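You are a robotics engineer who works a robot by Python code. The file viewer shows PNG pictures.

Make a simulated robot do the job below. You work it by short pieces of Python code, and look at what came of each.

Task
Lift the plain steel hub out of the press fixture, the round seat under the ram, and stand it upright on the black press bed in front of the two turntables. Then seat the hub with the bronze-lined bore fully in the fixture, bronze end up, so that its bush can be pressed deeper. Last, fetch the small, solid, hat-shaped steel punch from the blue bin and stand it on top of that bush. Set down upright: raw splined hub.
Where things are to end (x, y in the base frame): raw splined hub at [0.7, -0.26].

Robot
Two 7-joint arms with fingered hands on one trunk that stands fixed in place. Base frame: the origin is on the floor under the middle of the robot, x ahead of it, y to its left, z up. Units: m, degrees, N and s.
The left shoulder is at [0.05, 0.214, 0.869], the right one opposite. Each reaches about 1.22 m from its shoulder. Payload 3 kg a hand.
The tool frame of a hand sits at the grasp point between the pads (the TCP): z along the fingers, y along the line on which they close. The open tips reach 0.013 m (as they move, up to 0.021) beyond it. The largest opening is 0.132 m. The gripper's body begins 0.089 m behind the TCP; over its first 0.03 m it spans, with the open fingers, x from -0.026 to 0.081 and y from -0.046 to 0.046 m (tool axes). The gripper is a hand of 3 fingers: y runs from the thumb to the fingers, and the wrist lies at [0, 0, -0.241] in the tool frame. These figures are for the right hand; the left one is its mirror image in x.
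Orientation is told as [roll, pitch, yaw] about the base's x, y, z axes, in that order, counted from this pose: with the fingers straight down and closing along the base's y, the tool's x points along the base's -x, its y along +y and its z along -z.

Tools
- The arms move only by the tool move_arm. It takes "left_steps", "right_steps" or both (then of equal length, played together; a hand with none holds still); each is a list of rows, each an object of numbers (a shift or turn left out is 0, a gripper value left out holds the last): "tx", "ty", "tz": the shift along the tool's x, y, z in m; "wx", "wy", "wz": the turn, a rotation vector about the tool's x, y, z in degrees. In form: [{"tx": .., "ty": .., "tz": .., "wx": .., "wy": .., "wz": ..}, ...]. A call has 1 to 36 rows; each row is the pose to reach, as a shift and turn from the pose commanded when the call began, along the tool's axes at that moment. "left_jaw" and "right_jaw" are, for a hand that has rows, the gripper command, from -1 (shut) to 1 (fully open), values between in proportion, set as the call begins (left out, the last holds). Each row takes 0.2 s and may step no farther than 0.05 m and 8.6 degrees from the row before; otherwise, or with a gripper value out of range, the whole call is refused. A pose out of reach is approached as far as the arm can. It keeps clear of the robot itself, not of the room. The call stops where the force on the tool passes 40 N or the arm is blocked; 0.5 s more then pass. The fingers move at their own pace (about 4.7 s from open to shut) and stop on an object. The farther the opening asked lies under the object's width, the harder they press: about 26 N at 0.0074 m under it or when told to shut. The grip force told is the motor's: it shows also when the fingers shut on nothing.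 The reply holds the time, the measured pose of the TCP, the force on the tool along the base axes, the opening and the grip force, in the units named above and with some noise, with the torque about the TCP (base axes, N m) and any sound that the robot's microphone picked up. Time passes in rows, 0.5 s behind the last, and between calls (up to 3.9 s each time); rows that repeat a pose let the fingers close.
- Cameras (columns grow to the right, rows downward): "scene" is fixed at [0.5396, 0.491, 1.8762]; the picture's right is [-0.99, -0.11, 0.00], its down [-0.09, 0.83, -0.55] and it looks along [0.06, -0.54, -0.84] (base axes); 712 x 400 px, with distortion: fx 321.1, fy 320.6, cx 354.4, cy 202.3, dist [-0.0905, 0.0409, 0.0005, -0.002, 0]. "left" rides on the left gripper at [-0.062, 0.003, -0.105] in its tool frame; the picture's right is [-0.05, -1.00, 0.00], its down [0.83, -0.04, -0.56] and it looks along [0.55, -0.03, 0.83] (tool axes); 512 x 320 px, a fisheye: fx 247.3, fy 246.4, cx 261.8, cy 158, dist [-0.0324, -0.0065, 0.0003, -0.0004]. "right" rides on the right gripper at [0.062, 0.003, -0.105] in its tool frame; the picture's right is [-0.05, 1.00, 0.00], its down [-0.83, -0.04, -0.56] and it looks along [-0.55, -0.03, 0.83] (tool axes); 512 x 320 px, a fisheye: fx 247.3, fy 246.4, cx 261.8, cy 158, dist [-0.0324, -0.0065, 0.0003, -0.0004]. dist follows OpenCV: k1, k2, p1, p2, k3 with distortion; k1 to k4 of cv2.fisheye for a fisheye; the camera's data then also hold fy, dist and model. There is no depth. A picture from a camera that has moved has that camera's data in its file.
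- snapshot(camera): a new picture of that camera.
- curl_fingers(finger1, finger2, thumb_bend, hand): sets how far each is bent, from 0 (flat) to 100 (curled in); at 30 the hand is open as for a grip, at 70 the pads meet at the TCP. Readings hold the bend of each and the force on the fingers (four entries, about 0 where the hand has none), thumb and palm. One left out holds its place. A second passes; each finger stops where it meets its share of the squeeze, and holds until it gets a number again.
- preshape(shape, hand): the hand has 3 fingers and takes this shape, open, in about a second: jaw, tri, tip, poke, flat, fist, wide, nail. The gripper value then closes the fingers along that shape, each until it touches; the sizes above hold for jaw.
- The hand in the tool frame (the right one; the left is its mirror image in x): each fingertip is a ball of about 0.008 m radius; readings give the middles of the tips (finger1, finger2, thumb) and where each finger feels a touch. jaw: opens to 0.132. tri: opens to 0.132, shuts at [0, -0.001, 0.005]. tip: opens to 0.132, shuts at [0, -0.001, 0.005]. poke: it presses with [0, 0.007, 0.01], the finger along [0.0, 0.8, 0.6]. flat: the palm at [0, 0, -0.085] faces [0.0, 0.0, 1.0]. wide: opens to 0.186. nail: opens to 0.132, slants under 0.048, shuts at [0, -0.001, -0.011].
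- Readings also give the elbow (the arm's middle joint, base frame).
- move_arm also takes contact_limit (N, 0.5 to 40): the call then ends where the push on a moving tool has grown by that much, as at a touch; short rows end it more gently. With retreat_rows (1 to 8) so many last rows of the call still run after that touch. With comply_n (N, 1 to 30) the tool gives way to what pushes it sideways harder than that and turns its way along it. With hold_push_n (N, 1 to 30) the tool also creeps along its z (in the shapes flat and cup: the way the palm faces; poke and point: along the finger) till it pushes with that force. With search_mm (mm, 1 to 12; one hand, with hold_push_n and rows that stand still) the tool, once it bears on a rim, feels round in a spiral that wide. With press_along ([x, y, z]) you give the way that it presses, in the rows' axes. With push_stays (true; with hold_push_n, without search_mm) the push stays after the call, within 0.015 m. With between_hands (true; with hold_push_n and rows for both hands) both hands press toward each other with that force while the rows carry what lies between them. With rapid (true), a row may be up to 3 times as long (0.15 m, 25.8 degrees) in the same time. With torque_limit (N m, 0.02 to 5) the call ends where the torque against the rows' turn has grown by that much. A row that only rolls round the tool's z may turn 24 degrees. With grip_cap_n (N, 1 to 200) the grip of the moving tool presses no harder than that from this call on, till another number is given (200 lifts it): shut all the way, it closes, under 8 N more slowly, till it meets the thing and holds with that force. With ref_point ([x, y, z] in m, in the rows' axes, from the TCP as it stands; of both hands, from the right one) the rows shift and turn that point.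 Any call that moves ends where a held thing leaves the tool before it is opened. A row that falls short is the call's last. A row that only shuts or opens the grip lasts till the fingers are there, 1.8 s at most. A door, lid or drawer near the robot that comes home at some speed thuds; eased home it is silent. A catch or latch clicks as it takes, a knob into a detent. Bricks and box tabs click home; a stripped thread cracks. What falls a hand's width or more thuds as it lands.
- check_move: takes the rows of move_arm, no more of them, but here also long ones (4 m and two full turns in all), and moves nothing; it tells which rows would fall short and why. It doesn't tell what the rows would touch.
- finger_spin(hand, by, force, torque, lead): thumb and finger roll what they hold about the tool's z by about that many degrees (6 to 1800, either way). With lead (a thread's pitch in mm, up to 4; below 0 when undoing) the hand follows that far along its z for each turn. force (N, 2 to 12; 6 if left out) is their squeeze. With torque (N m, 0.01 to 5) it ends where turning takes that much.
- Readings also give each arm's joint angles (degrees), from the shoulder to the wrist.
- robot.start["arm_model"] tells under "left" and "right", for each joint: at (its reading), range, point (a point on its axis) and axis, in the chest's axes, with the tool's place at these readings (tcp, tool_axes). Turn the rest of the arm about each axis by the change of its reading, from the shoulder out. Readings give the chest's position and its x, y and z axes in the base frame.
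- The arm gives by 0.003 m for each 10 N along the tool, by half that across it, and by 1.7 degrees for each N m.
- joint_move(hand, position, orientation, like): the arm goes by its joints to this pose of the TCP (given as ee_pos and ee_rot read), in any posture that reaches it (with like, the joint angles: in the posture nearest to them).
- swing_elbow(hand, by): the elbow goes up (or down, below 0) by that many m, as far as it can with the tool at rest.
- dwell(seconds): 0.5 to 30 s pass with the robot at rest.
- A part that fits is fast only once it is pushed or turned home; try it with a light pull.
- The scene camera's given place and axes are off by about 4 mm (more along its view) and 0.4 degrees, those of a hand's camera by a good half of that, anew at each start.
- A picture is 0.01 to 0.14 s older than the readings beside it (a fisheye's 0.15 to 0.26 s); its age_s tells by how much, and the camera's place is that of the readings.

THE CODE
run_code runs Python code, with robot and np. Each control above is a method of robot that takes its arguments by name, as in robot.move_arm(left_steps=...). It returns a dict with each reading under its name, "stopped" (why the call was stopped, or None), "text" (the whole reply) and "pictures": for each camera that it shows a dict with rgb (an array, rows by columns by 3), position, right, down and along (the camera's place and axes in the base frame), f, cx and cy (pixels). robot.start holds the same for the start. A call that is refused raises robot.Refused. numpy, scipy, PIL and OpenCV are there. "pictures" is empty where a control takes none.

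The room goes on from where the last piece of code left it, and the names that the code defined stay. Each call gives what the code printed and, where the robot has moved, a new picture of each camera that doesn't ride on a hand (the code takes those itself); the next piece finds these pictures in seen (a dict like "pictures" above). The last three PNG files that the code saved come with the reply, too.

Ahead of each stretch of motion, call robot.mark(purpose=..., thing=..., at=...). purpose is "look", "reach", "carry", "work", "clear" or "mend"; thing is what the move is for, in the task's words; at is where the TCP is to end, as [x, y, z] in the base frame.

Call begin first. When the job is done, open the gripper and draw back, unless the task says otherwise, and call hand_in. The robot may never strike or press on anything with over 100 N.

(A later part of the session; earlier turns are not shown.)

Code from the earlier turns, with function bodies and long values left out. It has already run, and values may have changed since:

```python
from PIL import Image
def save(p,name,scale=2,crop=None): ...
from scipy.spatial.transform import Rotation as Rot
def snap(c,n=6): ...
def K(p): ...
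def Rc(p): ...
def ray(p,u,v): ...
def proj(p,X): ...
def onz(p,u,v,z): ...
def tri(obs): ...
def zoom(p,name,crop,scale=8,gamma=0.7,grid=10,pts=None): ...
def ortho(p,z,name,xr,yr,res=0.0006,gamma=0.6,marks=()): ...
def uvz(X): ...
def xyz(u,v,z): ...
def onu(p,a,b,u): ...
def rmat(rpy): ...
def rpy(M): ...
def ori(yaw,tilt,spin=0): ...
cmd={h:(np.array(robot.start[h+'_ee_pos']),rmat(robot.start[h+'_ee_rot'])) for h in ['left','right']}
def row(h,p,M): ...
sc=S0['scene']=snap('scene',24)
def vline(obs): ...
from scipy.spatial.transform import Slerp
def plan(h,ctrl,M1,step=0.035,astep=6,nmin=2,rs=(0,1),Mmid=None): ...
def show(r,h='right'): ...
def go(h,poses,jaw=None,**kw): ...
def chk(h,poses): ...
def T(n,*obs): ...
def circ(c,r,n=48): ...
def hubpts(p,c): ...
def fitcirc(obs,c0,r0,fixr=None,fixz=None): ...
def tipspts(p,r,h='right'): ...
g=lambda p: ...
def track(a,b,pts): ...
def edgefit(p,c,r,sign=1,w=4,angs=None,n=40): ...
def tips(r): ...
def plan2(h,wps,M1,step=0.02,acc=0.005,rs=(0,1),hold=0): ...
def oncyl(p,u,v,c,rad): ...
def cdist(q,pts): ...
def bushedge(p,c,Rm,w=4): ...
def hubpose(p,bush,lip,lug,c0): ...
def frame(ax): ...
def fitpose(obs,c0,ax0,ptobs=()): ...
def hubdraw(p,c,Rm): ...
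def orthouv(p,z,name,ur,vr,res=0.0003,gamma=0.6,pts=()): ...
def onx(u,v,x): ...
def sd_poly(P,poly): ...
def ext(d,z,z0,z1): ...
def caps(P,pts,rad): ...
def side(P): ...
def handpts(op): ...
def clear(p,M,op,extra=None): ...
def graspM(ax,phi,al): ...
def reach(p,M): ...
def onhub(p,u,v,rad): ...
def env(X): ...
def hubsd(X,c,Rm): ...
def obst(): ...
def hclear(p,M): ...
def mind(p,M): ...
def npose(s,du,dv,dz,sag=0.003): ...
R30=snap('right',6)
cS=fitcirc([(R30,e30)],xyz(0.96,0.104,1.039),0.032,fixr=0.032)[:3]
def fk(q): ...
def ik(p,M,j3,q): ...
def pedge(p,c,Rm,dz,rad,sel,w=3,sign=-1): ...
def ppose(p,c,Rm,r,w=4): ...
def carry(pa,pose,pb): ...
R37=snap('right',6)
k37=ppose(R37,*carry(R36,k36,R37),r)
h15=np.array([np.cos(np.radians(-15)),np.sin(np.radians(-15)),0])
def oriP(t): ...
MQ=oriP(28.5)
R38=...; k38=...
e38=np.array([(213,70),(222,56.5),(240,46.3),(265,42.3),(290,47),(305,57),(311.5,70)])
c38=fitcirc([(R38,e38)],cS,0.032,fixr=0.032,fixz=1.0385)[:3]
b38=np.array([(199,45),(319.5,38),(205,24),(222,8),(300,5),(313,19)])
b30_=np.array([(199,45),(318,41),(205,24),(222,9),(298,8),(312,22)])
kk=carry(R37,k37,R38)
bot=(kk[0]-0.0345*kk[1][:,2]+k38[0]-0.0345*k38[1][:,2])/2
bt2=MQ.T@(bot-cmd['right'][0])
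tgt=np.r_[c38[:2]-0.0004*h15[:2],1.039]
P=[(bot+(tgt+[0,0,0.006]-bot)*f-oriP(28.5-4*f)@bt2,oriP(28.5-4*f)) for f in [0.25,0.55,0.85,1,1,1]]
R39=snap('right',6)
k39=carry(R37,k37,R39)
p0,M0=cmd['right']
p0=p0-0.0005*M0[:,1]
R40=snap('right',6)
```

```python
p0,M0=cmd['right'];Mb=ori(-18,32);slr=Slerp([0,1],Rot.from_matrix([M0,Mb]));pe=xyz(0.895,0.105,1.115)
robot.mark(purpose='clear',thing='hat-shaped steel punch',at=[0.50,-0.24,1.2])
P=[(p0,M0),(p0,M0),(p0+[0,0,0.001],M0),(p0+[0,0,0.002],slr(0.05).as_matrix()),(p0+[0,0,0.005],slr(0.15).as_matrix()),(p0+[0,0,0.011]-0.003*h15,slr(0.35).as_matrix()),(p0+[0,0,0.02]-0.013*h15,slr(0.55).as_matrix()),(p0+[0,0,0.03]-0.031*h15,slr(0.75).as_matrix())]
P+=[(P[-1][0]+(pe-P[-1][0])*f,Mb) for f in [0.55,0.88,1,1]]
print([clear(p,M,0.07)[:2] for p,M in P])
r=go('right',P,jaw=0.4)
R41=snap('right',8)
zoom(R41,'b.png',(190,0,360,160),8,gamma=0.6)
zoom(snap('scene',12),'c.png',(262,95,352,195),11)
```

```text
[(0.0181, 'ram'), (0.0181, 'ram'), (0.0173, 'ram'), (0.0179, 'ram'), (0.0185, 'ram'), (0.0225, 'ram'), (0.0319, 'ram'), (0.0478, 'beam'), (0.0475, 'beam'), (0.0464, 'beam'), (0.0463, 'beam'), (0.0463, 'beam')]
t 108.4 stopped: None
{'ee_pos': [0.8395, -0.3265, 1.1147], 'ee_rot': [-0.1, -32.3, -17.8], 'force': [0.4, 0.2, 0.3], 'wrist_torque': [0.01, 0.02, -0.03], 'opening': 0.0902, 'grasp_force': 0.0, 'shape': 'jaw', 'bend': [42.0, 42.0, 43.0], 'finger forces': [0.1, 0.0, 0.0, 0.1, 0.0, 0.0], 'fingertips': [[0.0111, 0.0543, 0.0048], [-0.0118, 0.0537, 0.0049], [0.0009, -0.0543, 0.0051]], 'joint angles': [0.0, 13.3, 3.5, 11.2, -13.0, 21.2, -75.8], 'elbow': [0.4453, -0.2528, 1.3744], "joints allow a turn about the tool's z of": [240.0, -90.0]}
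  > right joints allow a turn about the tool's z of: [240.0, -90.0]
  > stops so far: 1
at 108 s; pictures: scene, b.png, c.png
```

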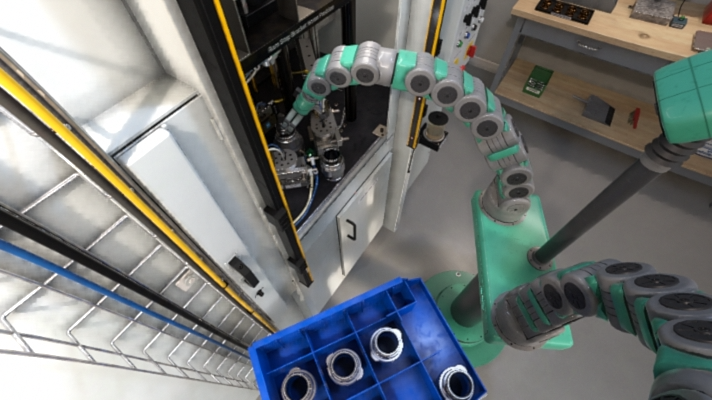

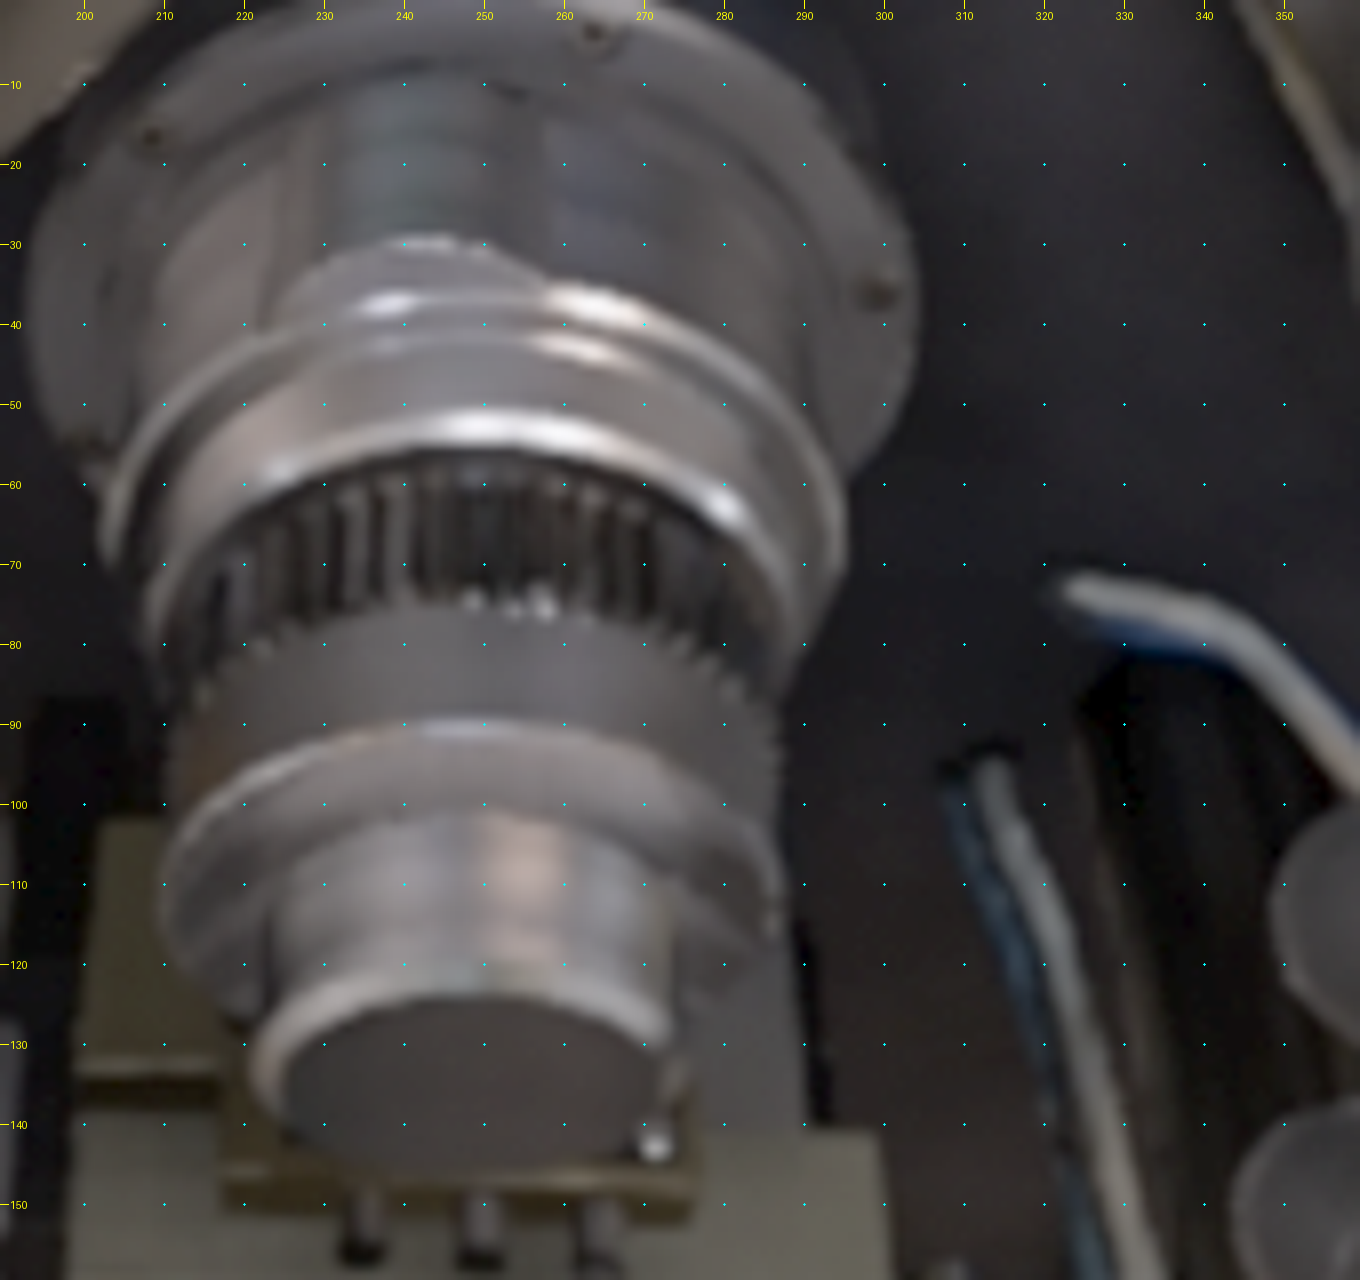

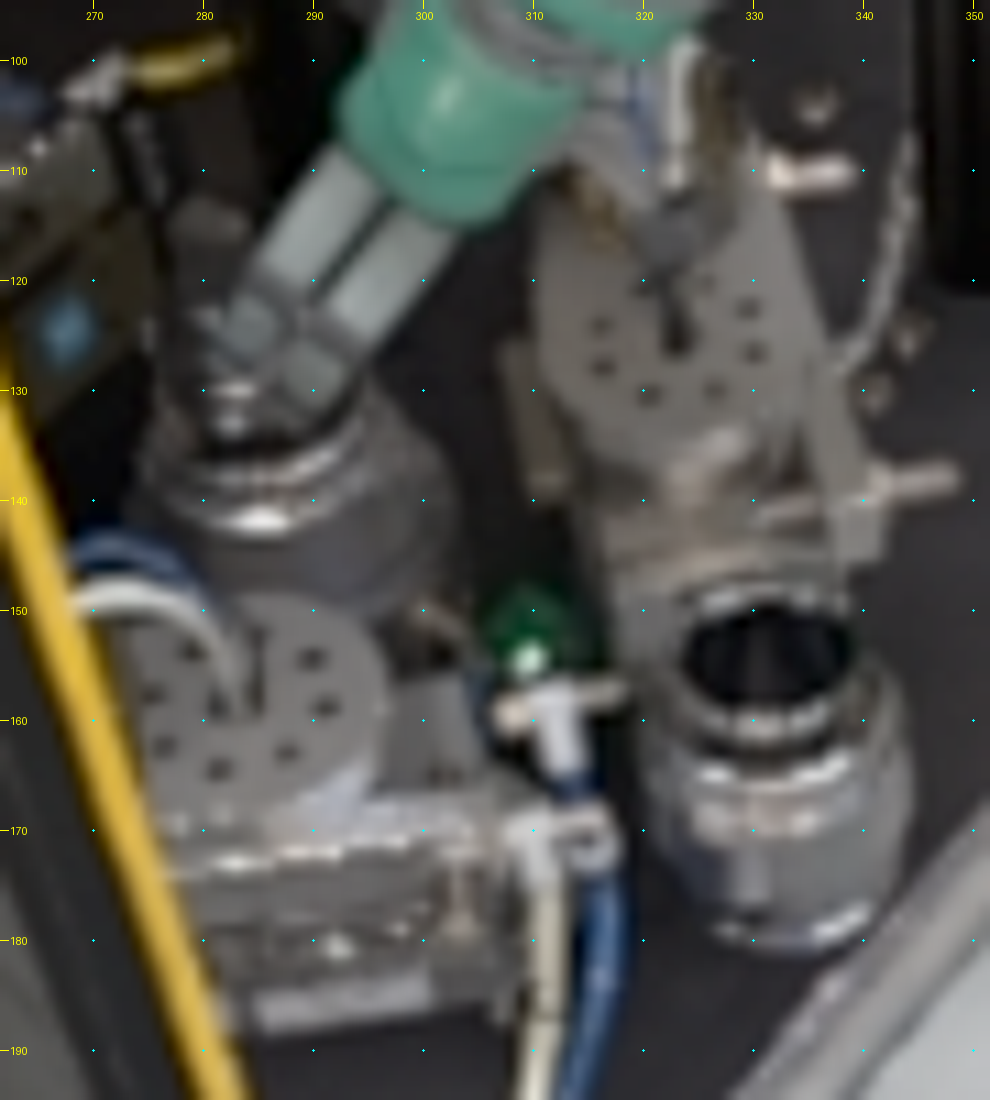

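```python
P=plan2('right',[xyz(0.75,0.10,1.15),[0.50,-0.23,1.2]],ori(-18,22),step=0.04,acc=0.008,rs=(0.35,1))
r=go('right',P,jaw=1)
R42=snap('right',8);sc8=snap('scene',16)
zoom(R42,'a.png',(130,20,400,240),5)
zoom(sc8,'b.png',(255,80,395,200),9)
c=np.array([0.7023,-0.2535,1.024])
fitcirc([(R42,edgefit(R42,c,0.028,1,3)),(sc8,edgefit(sc8,c,0.028,1,1.5))],c,0.028)
d=np.abs(sc8['rgb'].astype(float)-sc['rgb']).mean(2);Image.fromarray(np.clip(d*4,0,255).astype(np.uint8)).resize((1424,800)).save('c.png')
```

```text
t 111.7 stopped: None
{'ee_pos': [0.4992, -0.23, 1.1985], 'ee_rot': [0.0, -22.5, -17.9], 'force': [0.7, 0.1, 1.5], 'wrist_torque': [0.01, 0.0, -0.03], 'opening': 0.1315, 'grasp_force': 0.1, 'shape': 'jaw', 'bend': [30.0, 30.0, 30.0], 'finger forces': [0.0, 0.0, 0.0, 0.1, 0.1, 0.0], 'fingertips': [[0.0118, 0.0744, 0.0056], [-0.0121, 0.0745, 0.0049], [-0.0007, -0.0747, 0.0032]], 'joint angles': [-5.0, -2.6, 0.7, 23.8, -10.4, 24.0, -65.9], 'elbow': [0.1437, -0.2121, 1.4932], "joints allow a turn about the tool's z of": [290.0, -140.0]}
  > right joints allow a turn about the tool's z of: [290.0, -140.0]
  > stops so far: 1
centre [ 0.704  -0.2544  1.0198] uvz [0.741  0.1059 1.0198] r 0.0269 rms 0.55
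at 112 s; pictures: scene, a.png, b.png, c.png
```

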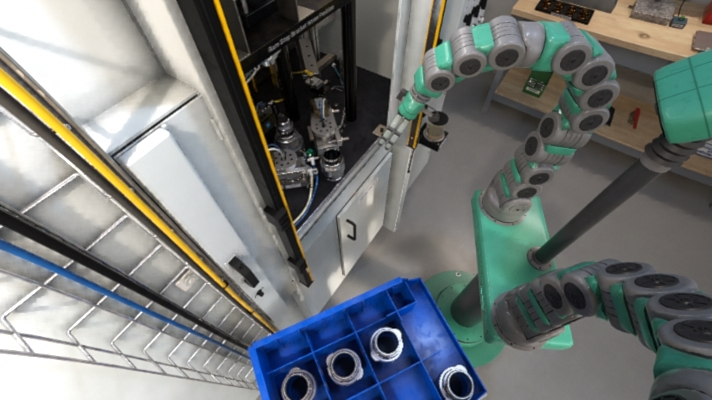

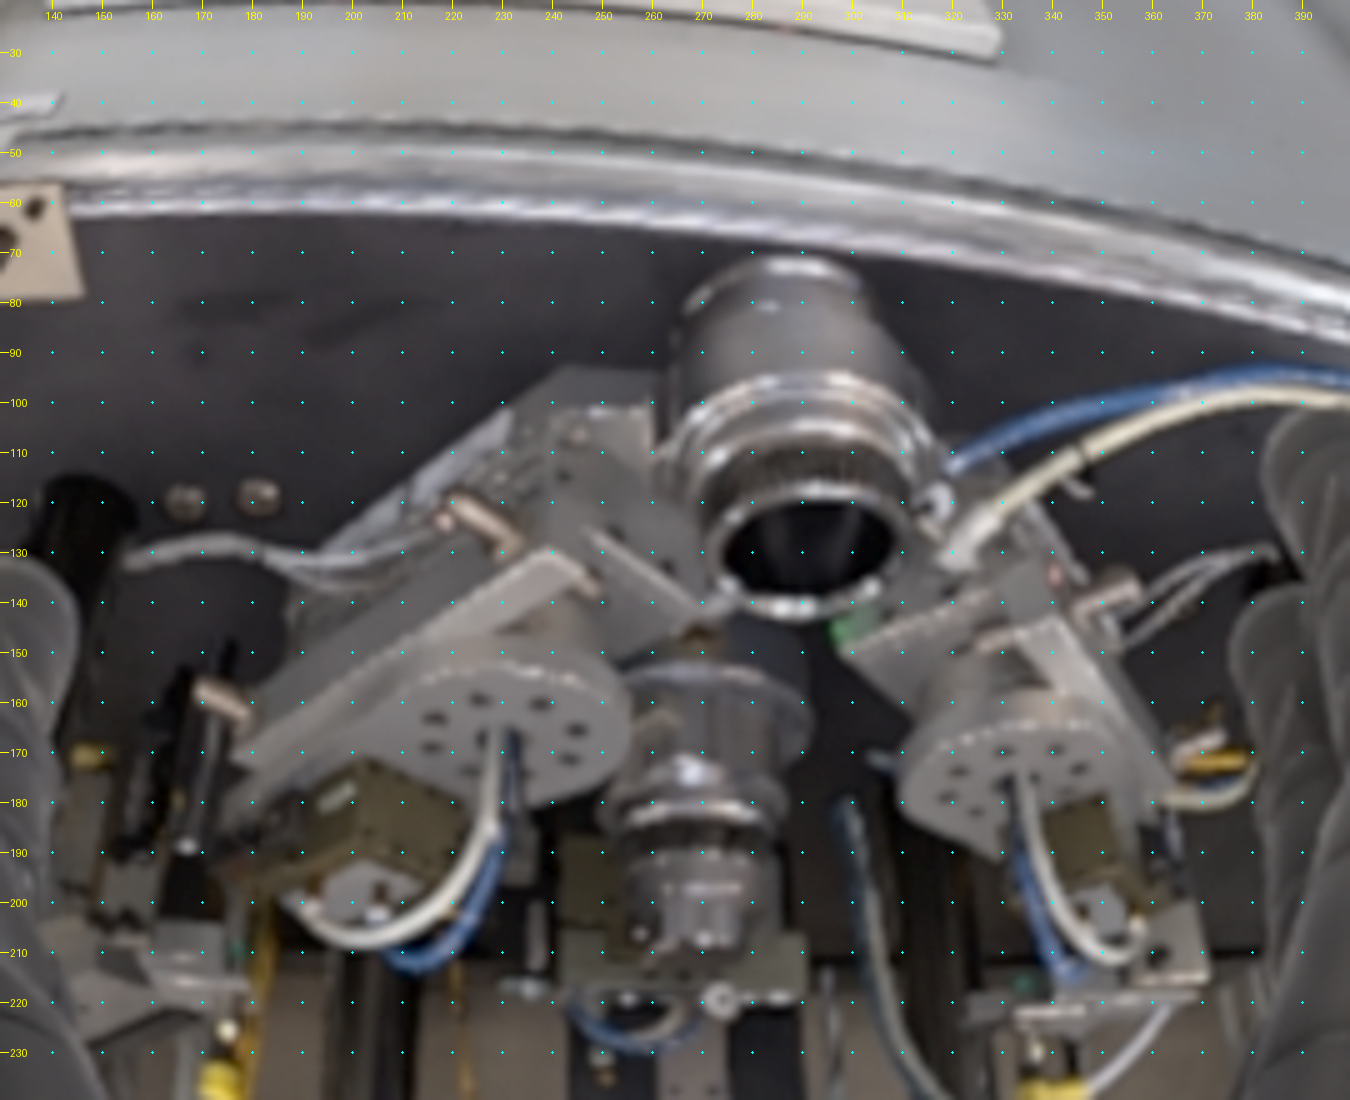

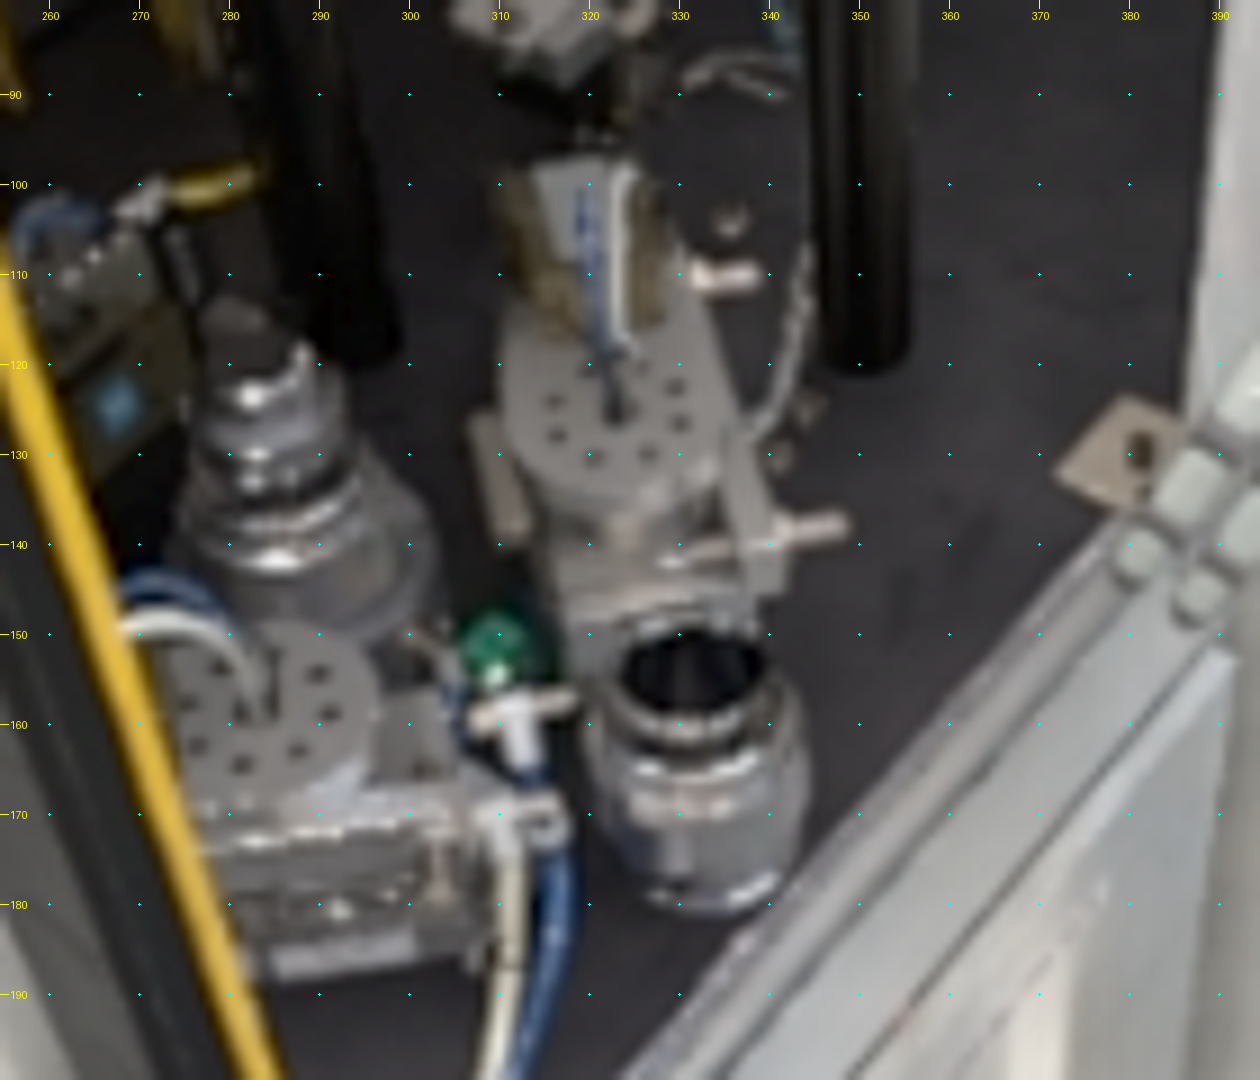

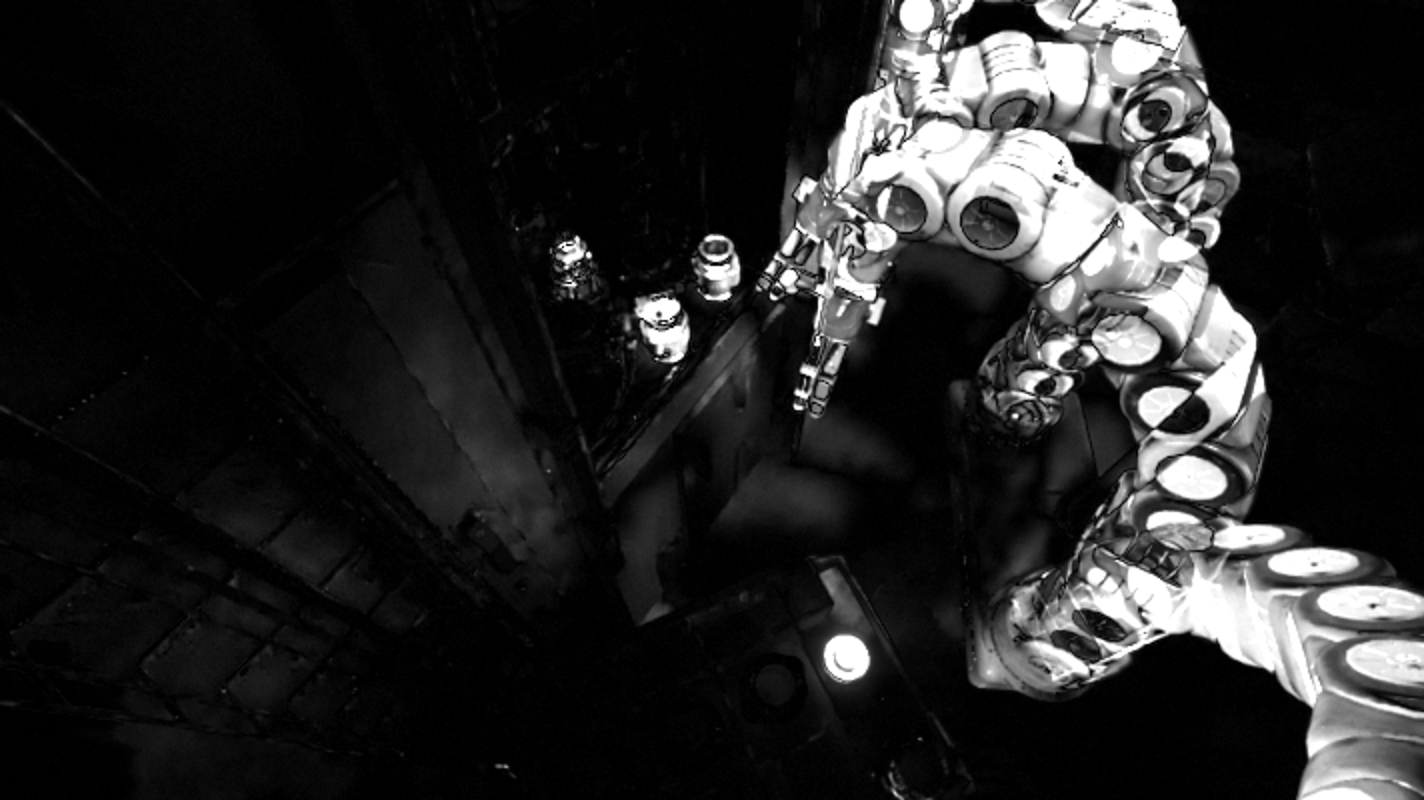

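Request:
hand_in()

```text
Handed in.
```

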